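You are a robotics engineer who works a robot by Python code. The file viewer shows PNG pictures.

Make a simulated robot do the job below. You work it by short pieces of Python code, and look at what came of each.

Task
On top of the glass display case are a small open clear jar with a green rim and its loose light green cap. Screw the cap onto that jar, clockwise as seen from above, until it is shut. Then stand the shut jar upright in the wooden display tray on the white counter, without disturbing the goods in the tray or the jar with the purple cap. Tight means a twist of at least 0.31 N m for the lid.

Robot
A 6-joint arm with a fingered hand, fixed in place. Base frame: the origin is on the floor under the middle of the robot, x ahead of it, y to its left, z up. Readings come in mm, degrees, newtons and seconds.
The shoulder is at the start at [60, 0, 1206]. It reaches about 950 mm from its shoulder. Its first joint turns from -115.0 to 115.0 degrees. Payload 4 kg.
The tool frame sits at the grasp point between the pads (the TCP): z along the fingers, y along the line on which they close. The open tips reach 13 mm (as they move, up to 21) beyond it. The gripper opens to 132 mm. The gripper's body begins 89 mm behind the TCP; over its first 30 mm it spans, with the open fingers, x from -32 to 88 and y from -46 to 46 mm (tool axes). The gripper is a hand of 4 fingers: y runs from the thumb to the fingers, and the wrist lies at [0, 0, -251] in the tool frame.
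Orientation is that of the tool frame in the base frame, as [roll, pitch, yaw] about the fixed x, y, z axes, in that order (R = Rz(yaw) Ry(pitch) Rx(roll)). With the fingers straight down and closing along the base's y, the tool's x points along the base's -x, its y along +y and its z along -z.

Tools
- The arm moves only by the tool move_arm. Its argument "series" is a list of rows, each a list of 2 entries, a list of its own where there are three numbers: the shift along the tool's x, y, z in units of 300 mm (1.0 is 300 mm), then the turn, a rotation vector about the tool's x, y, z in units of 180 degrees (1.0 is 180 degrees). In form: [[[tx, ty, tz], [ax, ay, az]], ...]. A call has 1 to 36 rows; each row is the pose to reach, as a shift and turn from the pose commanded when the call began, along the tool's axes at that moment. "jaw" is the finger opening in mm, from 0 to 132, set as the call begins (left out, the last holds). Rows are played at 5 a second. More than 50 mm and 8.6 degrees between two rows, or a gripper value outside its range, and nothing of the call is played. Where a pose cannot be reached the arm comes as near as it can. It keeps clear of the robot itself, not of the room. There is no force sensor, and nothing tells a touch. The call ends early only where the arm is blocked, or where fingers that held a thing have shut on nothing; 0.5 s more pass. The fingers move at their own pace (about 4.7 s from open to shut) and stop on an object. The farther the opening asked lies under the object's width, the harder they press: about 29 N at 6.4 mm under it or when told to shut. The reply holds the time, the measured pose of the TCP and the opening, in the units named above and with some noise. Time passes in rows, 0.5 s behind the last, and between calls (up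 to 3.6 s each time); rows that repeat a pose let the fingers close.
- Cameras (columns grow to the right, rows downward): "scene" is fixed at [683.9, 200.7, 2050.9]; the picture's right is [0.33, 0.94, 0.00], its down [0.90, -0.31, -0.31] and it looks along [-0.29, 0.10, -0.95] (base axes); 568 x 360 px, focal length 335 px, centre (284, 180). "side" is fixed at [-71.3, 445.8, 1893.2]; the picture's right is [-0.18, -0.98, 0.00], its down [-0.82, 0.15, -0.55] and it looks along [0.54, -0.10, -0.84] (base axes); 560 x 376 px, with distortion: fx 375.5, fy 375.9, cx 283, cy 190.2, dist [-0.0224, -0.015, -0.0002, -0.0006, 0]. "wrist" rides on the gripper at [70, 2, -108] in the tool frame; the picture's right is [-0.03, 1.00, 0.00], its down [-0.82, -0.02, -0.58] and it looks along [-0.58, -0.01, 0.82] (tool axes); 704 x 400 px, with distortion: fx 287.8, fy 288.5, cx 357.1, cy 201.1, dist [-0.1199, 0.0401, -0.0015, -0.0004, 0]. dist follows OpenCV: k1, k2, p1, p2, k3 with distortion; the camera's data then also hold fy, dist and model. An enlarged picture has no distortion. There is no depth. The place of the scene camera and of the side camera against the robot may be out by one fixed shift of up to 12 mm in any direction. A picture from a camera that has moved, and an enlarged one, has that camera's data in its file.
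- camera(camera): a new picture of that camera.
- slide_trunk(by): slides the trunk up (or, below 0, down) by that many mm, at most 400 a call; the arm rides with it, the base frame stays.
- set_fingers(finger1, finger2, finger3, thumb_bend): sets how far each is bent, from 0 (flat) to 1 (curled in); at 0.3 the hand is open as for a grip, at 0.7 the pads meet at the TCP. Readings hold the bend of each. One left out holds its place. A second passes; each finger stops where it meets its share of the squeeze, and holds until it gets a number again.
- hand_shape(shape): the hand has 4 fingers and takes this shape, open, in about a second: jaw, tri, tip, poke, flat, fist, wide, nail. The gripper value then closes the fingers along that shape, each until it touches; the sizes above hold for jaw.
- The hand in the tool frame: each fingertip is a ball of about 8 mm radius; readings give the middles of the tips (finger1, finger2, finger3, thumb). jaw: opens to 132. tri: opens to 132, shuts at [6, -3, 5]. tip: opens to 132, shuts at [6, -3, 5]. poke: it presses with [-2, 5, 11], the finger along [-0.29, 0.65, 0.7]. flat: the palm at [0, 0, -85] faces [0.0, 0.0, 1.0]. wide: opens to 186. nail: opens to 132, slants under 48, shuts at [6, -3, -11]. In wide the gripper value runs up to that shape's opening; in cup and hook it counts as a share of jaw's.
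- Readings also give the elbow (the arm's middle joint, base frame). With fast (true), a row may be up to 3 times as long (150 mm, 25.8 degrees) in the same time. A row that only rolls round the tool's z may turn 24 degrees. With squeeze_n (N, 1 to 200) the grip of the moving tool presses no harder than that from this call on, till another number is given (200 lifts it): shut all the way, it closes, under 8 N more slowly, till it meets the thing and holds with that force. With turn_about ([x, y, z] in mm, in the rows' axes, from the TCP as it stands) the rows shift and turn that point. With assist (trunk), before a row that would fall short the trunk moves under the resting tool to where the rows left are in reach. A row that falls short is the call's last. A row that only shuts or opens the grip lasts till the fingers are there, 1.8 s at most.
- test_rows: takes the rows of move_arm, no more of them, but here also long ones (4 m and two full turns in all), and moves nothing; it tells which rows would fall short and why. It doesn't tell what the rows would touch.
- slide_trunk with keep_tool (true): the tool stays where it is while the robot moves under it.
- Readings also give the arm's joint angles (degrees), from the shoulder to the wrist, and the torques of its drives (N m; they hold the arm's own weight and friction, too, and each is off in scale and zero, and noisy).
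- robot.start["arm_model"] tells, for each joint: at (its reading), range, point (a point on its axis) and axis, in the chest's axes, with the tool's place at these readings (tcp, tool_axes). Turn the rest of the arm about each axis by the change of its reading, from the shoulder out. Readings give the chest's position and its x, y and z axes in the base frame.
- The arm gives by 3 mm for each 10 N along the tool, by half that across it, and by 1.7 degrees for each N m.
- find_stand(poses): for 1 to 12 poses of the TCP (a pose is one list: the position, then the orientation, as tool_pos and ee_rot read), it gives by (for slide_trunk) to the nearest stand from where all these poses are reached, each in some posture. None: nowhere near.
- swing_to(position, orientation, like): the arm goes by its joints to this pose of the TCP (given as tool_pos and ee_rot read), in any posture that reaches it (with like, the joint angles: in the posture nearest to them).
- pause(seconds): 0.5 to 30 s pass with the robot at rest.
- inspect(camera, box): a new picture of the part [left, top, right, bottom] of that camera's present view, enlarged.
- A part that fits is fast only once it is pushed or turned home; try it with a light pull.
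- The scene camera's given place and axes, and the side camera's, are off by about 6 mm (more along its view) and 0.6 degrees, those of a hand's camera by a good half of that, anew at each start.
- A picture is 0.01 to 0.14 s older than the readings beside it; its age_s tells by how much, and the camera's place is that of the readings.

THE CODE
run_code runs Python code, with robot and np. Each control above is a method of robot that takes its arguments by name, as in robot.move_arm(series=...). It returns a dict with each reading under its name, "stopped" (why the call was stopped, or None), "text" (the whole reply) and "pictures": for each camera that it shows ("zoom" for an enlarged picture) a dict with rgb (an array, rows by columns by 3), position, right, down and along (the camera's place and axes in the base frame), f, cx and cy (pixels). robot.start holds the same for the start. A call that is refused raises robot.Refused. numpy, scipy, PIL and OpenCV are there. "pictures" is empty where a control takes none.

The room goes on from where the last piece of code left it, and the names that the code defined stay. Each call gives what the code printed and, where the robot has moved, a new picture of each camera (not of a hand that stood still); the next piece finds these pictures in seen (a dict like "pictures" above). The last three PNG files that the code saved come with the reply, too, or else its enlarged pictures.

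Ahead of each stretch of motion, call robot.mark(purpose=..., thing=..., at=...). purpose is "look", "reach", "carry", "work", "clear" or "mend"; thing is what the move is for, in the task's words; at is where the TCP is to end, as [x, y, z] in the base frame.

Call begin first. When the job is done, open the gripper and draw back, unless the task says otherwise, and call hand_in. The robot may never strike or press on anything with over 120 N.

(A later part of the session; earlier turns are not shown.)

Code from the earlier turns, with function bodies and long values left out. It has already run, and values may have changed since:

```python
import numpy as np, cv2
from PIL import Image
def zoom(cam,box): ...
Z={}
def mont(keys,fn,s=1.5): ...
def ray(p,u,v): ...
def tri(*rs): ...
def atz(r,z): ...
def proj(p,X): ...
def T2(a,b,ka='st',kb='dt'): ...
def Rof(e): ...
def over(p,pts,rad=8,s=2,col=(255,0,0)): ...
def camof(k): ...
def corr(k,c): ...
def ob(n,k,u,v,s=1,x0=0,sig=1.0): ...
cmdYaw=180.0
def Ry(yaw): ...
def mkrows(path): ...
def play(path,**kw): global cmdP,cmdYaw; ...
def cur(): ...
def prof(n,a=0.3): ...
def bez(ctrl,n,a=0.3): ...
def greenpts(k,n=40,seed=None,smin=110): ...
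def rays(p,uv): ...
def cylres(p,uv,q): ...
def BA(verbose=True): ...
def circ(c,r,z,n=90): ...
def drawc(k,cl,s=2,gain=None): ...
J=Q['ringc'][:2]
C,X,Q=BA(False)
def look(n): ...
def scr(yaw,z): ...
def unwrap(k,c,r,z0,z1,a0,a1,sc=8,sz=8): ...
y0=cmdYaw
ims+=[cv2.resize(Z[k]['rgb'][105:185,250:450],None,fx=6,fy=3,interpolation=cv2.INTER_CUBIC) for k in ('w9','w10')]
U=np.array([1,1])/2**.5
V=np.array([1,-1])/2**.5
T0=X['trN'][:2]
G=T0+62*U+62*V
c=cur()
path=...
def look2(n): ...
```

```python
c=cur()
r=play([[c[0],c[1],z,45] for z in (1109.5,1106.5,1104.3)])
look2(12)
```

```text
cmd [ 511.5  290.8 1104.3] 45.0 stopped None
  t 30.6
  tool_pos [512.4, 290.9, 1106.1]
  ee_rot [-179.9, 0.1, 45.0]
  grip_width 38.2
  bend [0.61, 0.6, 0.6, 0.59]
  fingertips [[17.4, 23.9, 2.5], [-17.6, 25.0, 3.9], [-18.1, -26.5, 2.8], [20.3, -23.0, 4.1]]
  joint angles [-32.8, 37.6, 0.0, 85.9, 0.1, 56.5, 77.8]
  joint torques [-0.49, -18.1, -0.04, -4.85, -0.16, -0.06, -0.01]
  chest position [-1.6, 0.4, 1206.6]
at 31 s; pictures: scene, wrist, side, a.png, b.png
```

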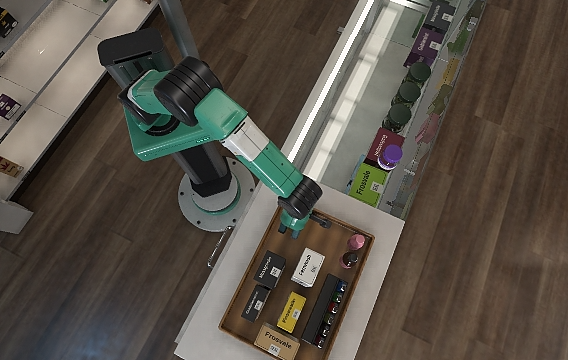

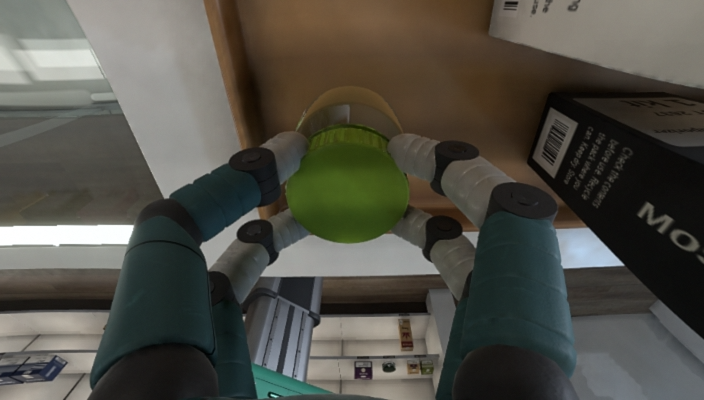

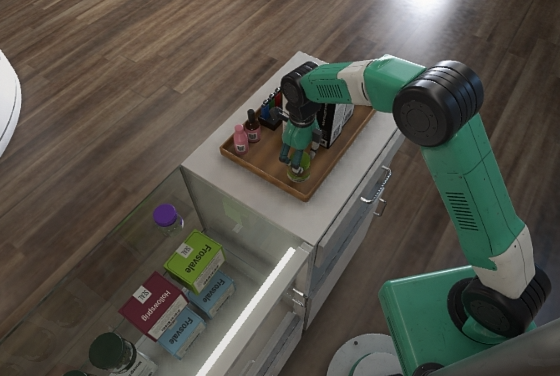

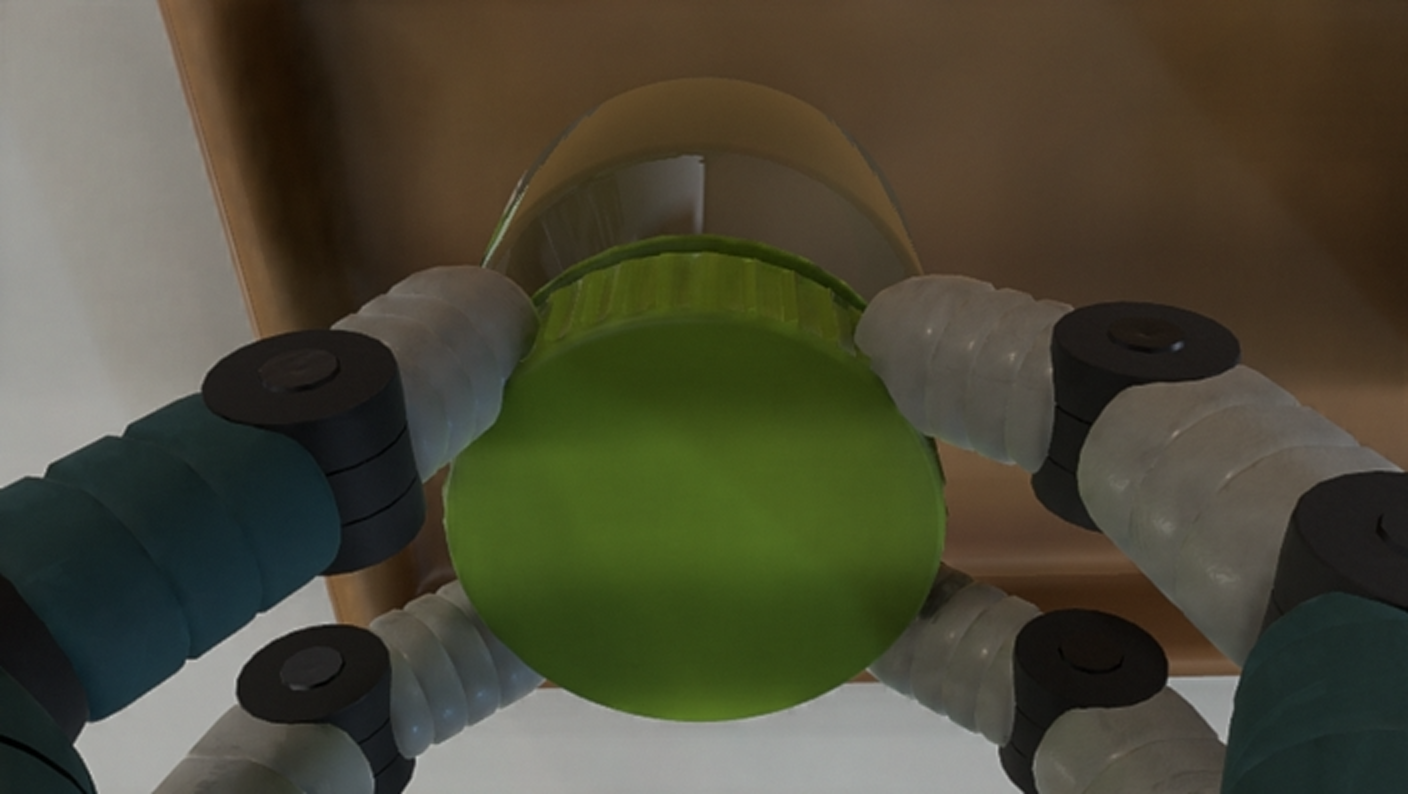

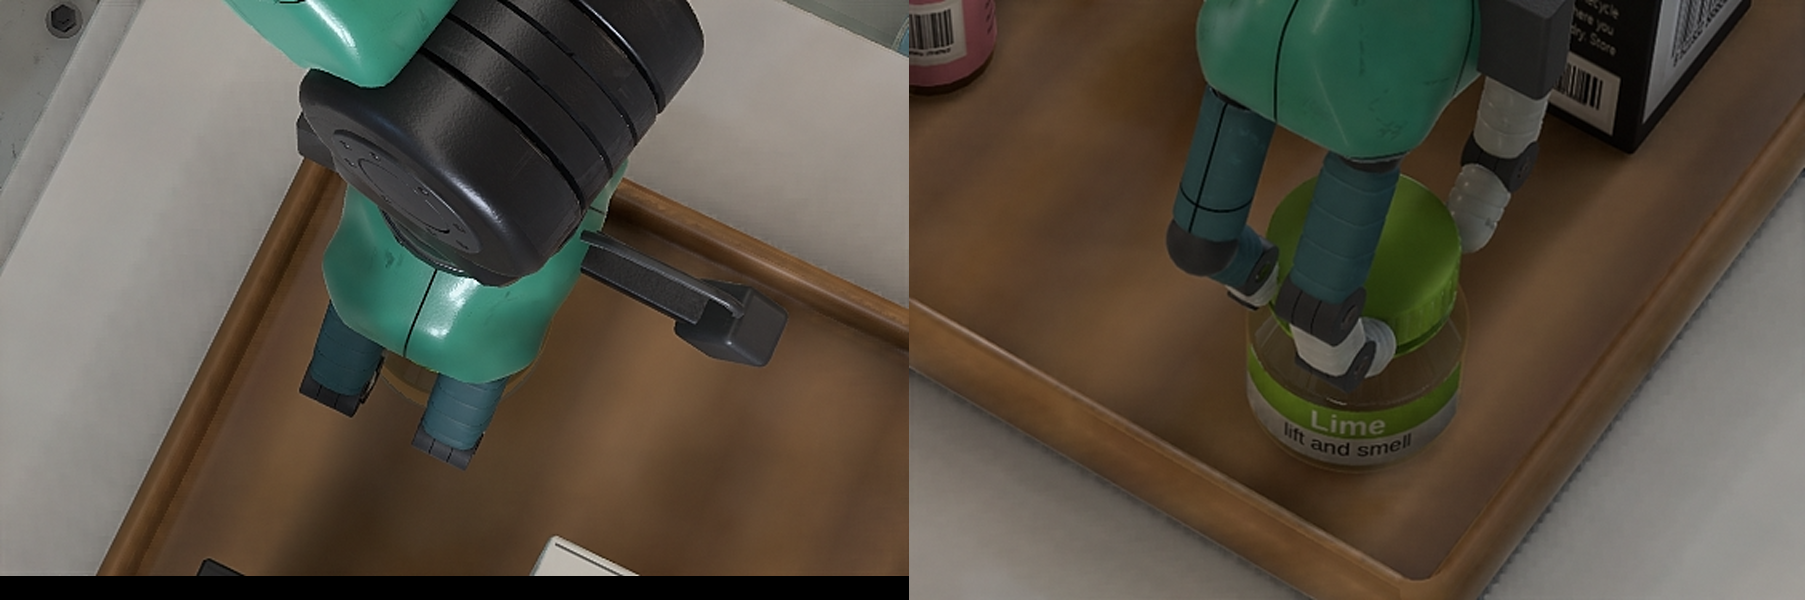

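```python
c=cur()
robot.mark(purpose='clear',thing='shut jar with the green cap',at=[455,345,1250])
r=play([c],jaw=64)
if r['grip_width']>58:
    r=play(bez([[c[0],c[1],1190,45],[455,345,1250,45]],8,0.35))
    look2(13)
    Z['st2']=zoom('scene',[240,150,420,290]);Z['dt2']=zoom('side',[170,90,370,260]);Z['sb2']=zoom('scene',[160,230,360,360])
    Image.fromarray(np.vstack([np.hstack([Z[a]['rgb'][:,:560],Z[b]['rgb'][:,:560],cv2.absdiff(Z[a]['rgb'],Z[b]['rgb'])[:,:560]]) for a,b in (('st','st2'),('dt','dt2'),('sb','sb2'))])).save('c.png')
```

```text
cmd [ 511.5  290.8 1104.3] 45.0 stopped None
  t 31.9
  tool_pos [511.3, 290.3, 1104.8]
  ee_rot [-179.9, 0.1, 45.0]
  grip_width 64.5
  bend [0.51, 0.5, 0.5, 0.5]
  fingertips [[18.1, 39.4, 5.3], [-18.2, 40.5, 4.7], [-17.9, -39.9, 4.7], [19.4, -39.7, 4.5]]
  joint angles [-32.7, 37.7, 0.0, 86.1, 0.1, 56.4, 77.8]
  joint torques [-0.41, -20.7, -0.03, -5.88, -0.09, -0.06, -0.05]
  chest position [-1.4, 0.5, 1206.5]
max step 28.8 0.0
cmd [ 455.  345. 1250.] 45.0 stopped None
  t 33.9
  tool_pos [455.6, 345.1, 1249.8]
  ee_rot [-180.0, 0.1, 45.0]
  grip_width 64.3
  bend [0.51, 0.5, 0.5, 0.51]
  fingertips [[18.1, 39.4, 5.3], [-18.2, 40.5, 4.7], [-17.9, -39.9, 4.7], [19.4, -39.7, 4.5]]
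  joint angles [-41.2, 29.4, 0.0, 72.7, 0.0, 78.0, 86.2]
  joint torques [-0.02, -17.92, 0.27, -6.49, 0.09, -0.01, -0.12]
  chest position [-1.4, 0.5, 1206.5]
at 34 s; pictures: scene, wrist, side, a.png, b.png, c.png
```

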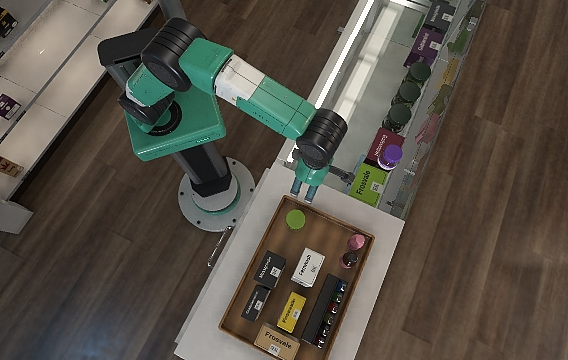

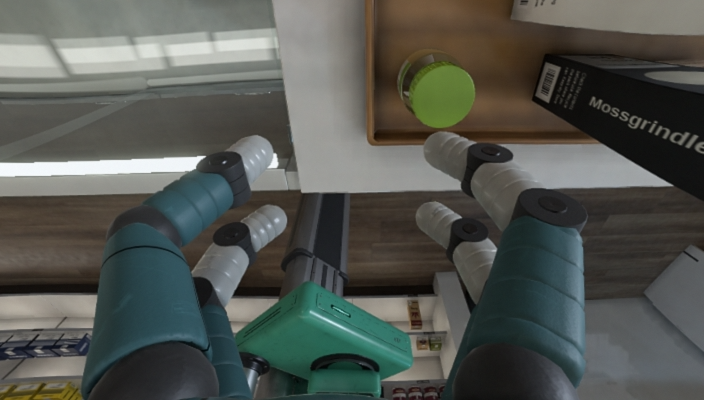

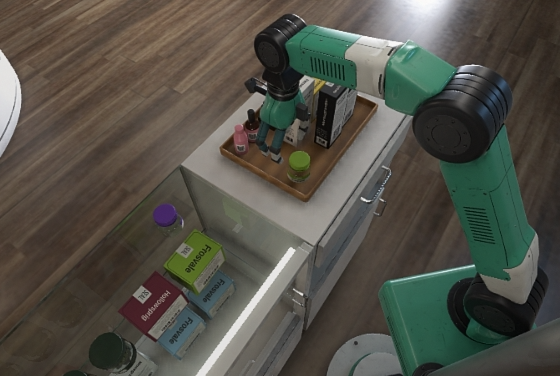

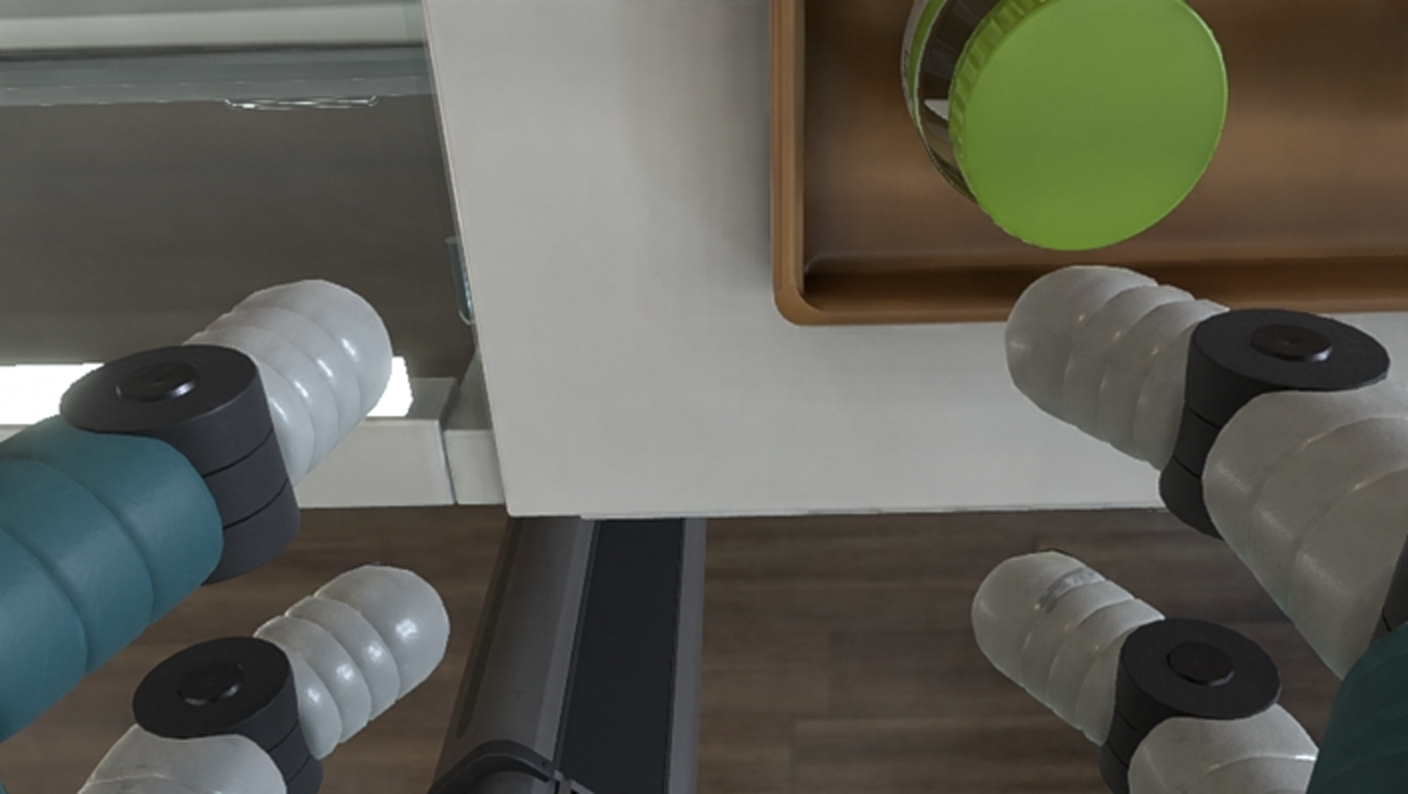

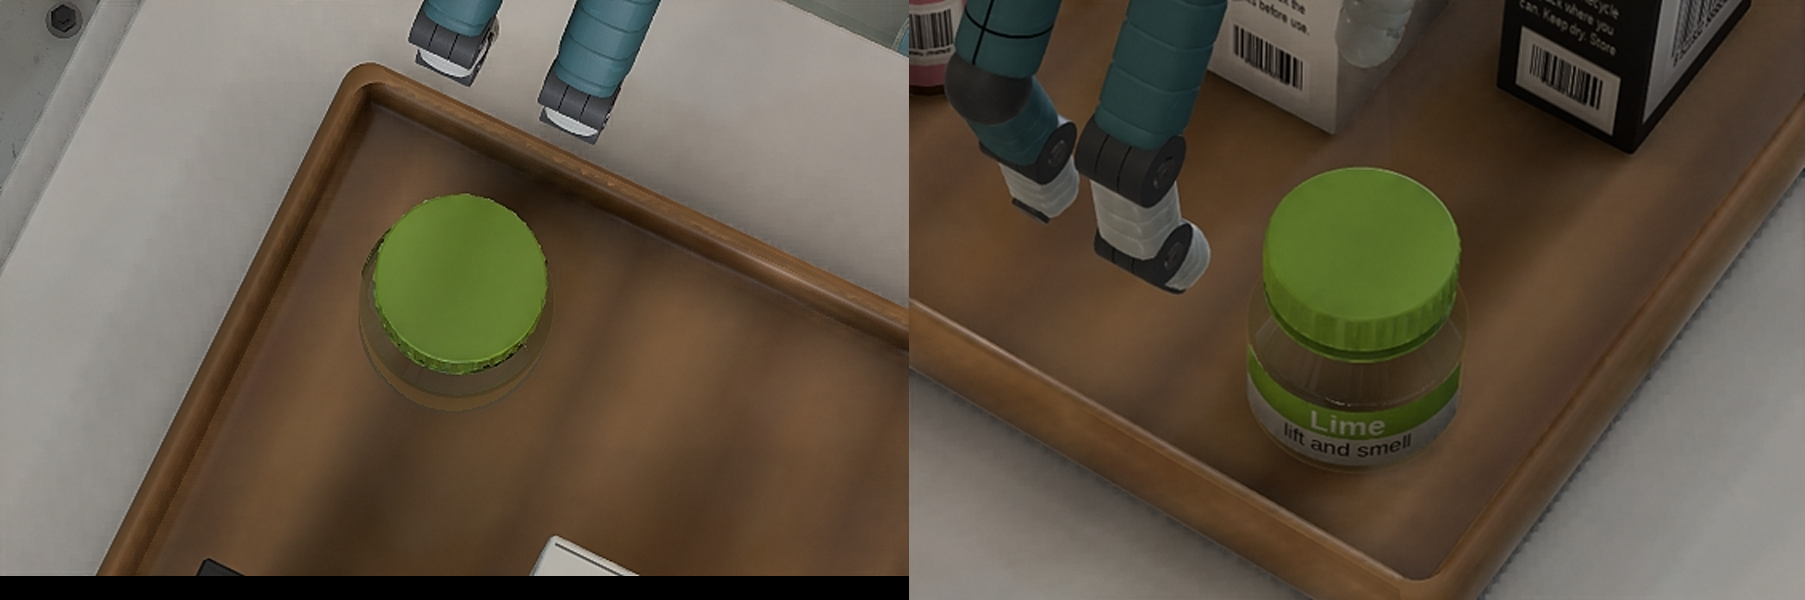

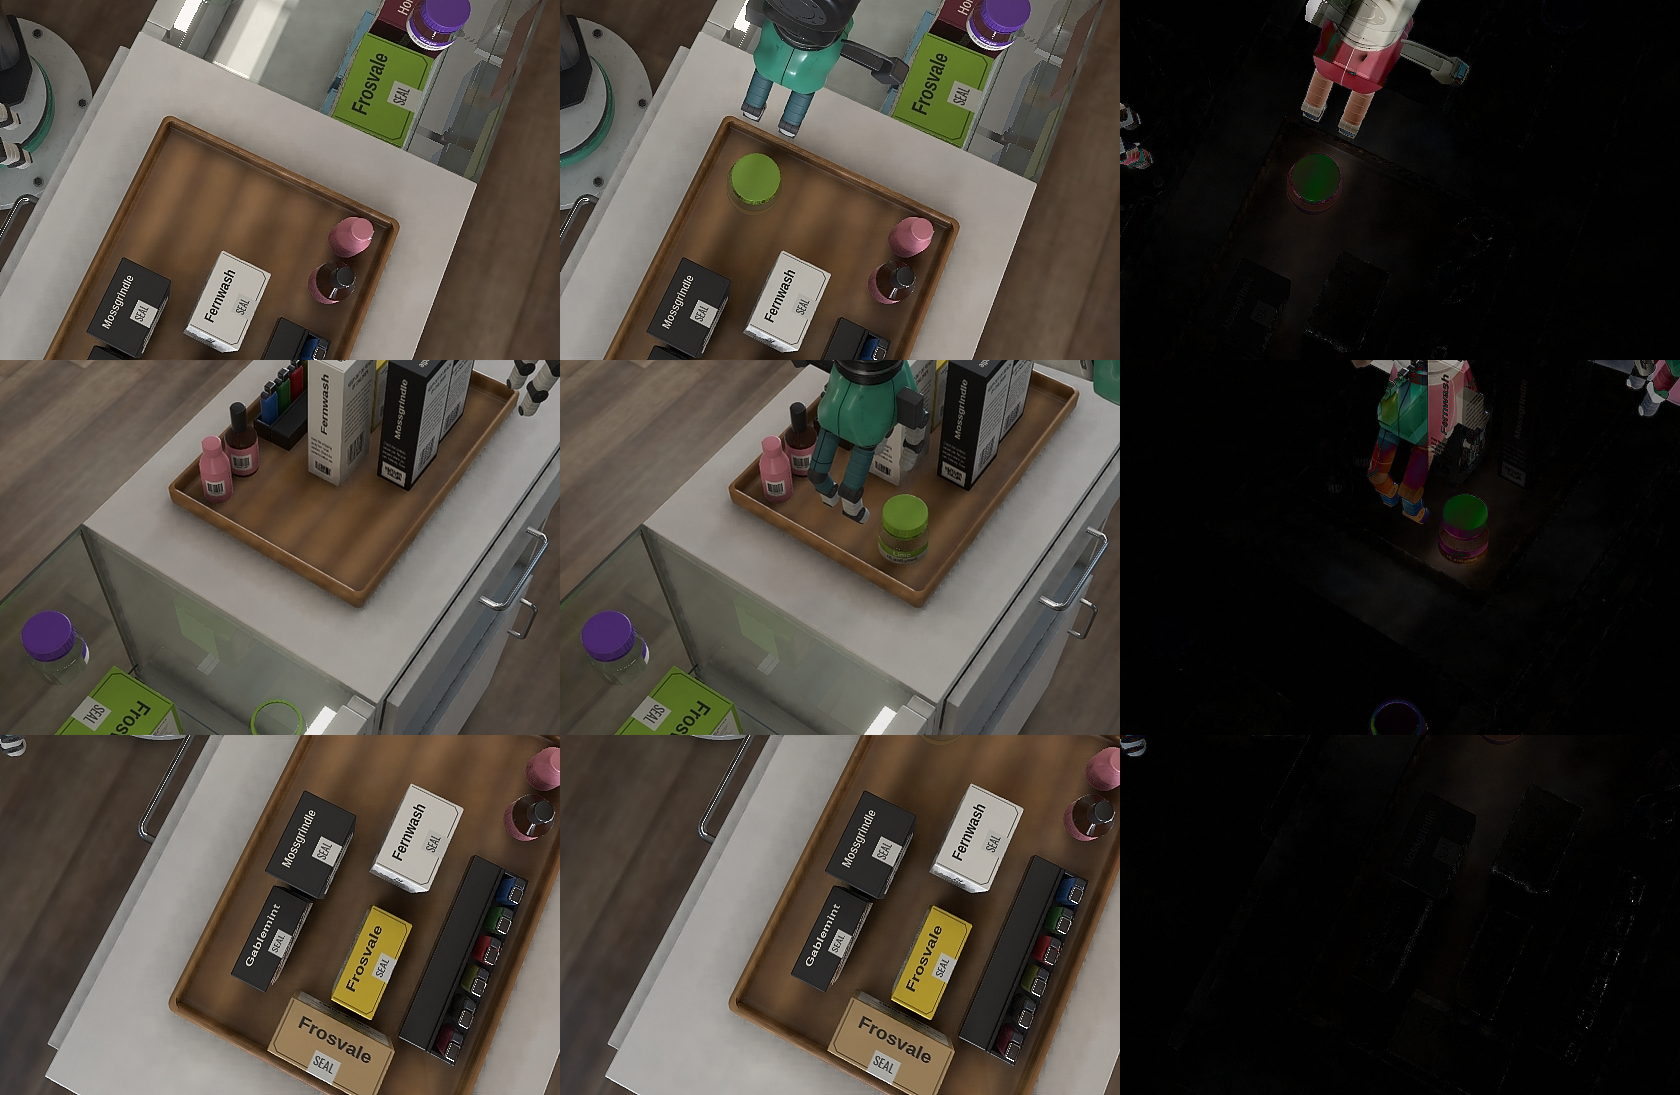

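Request:
hand_in()

```text
Handed in.
```

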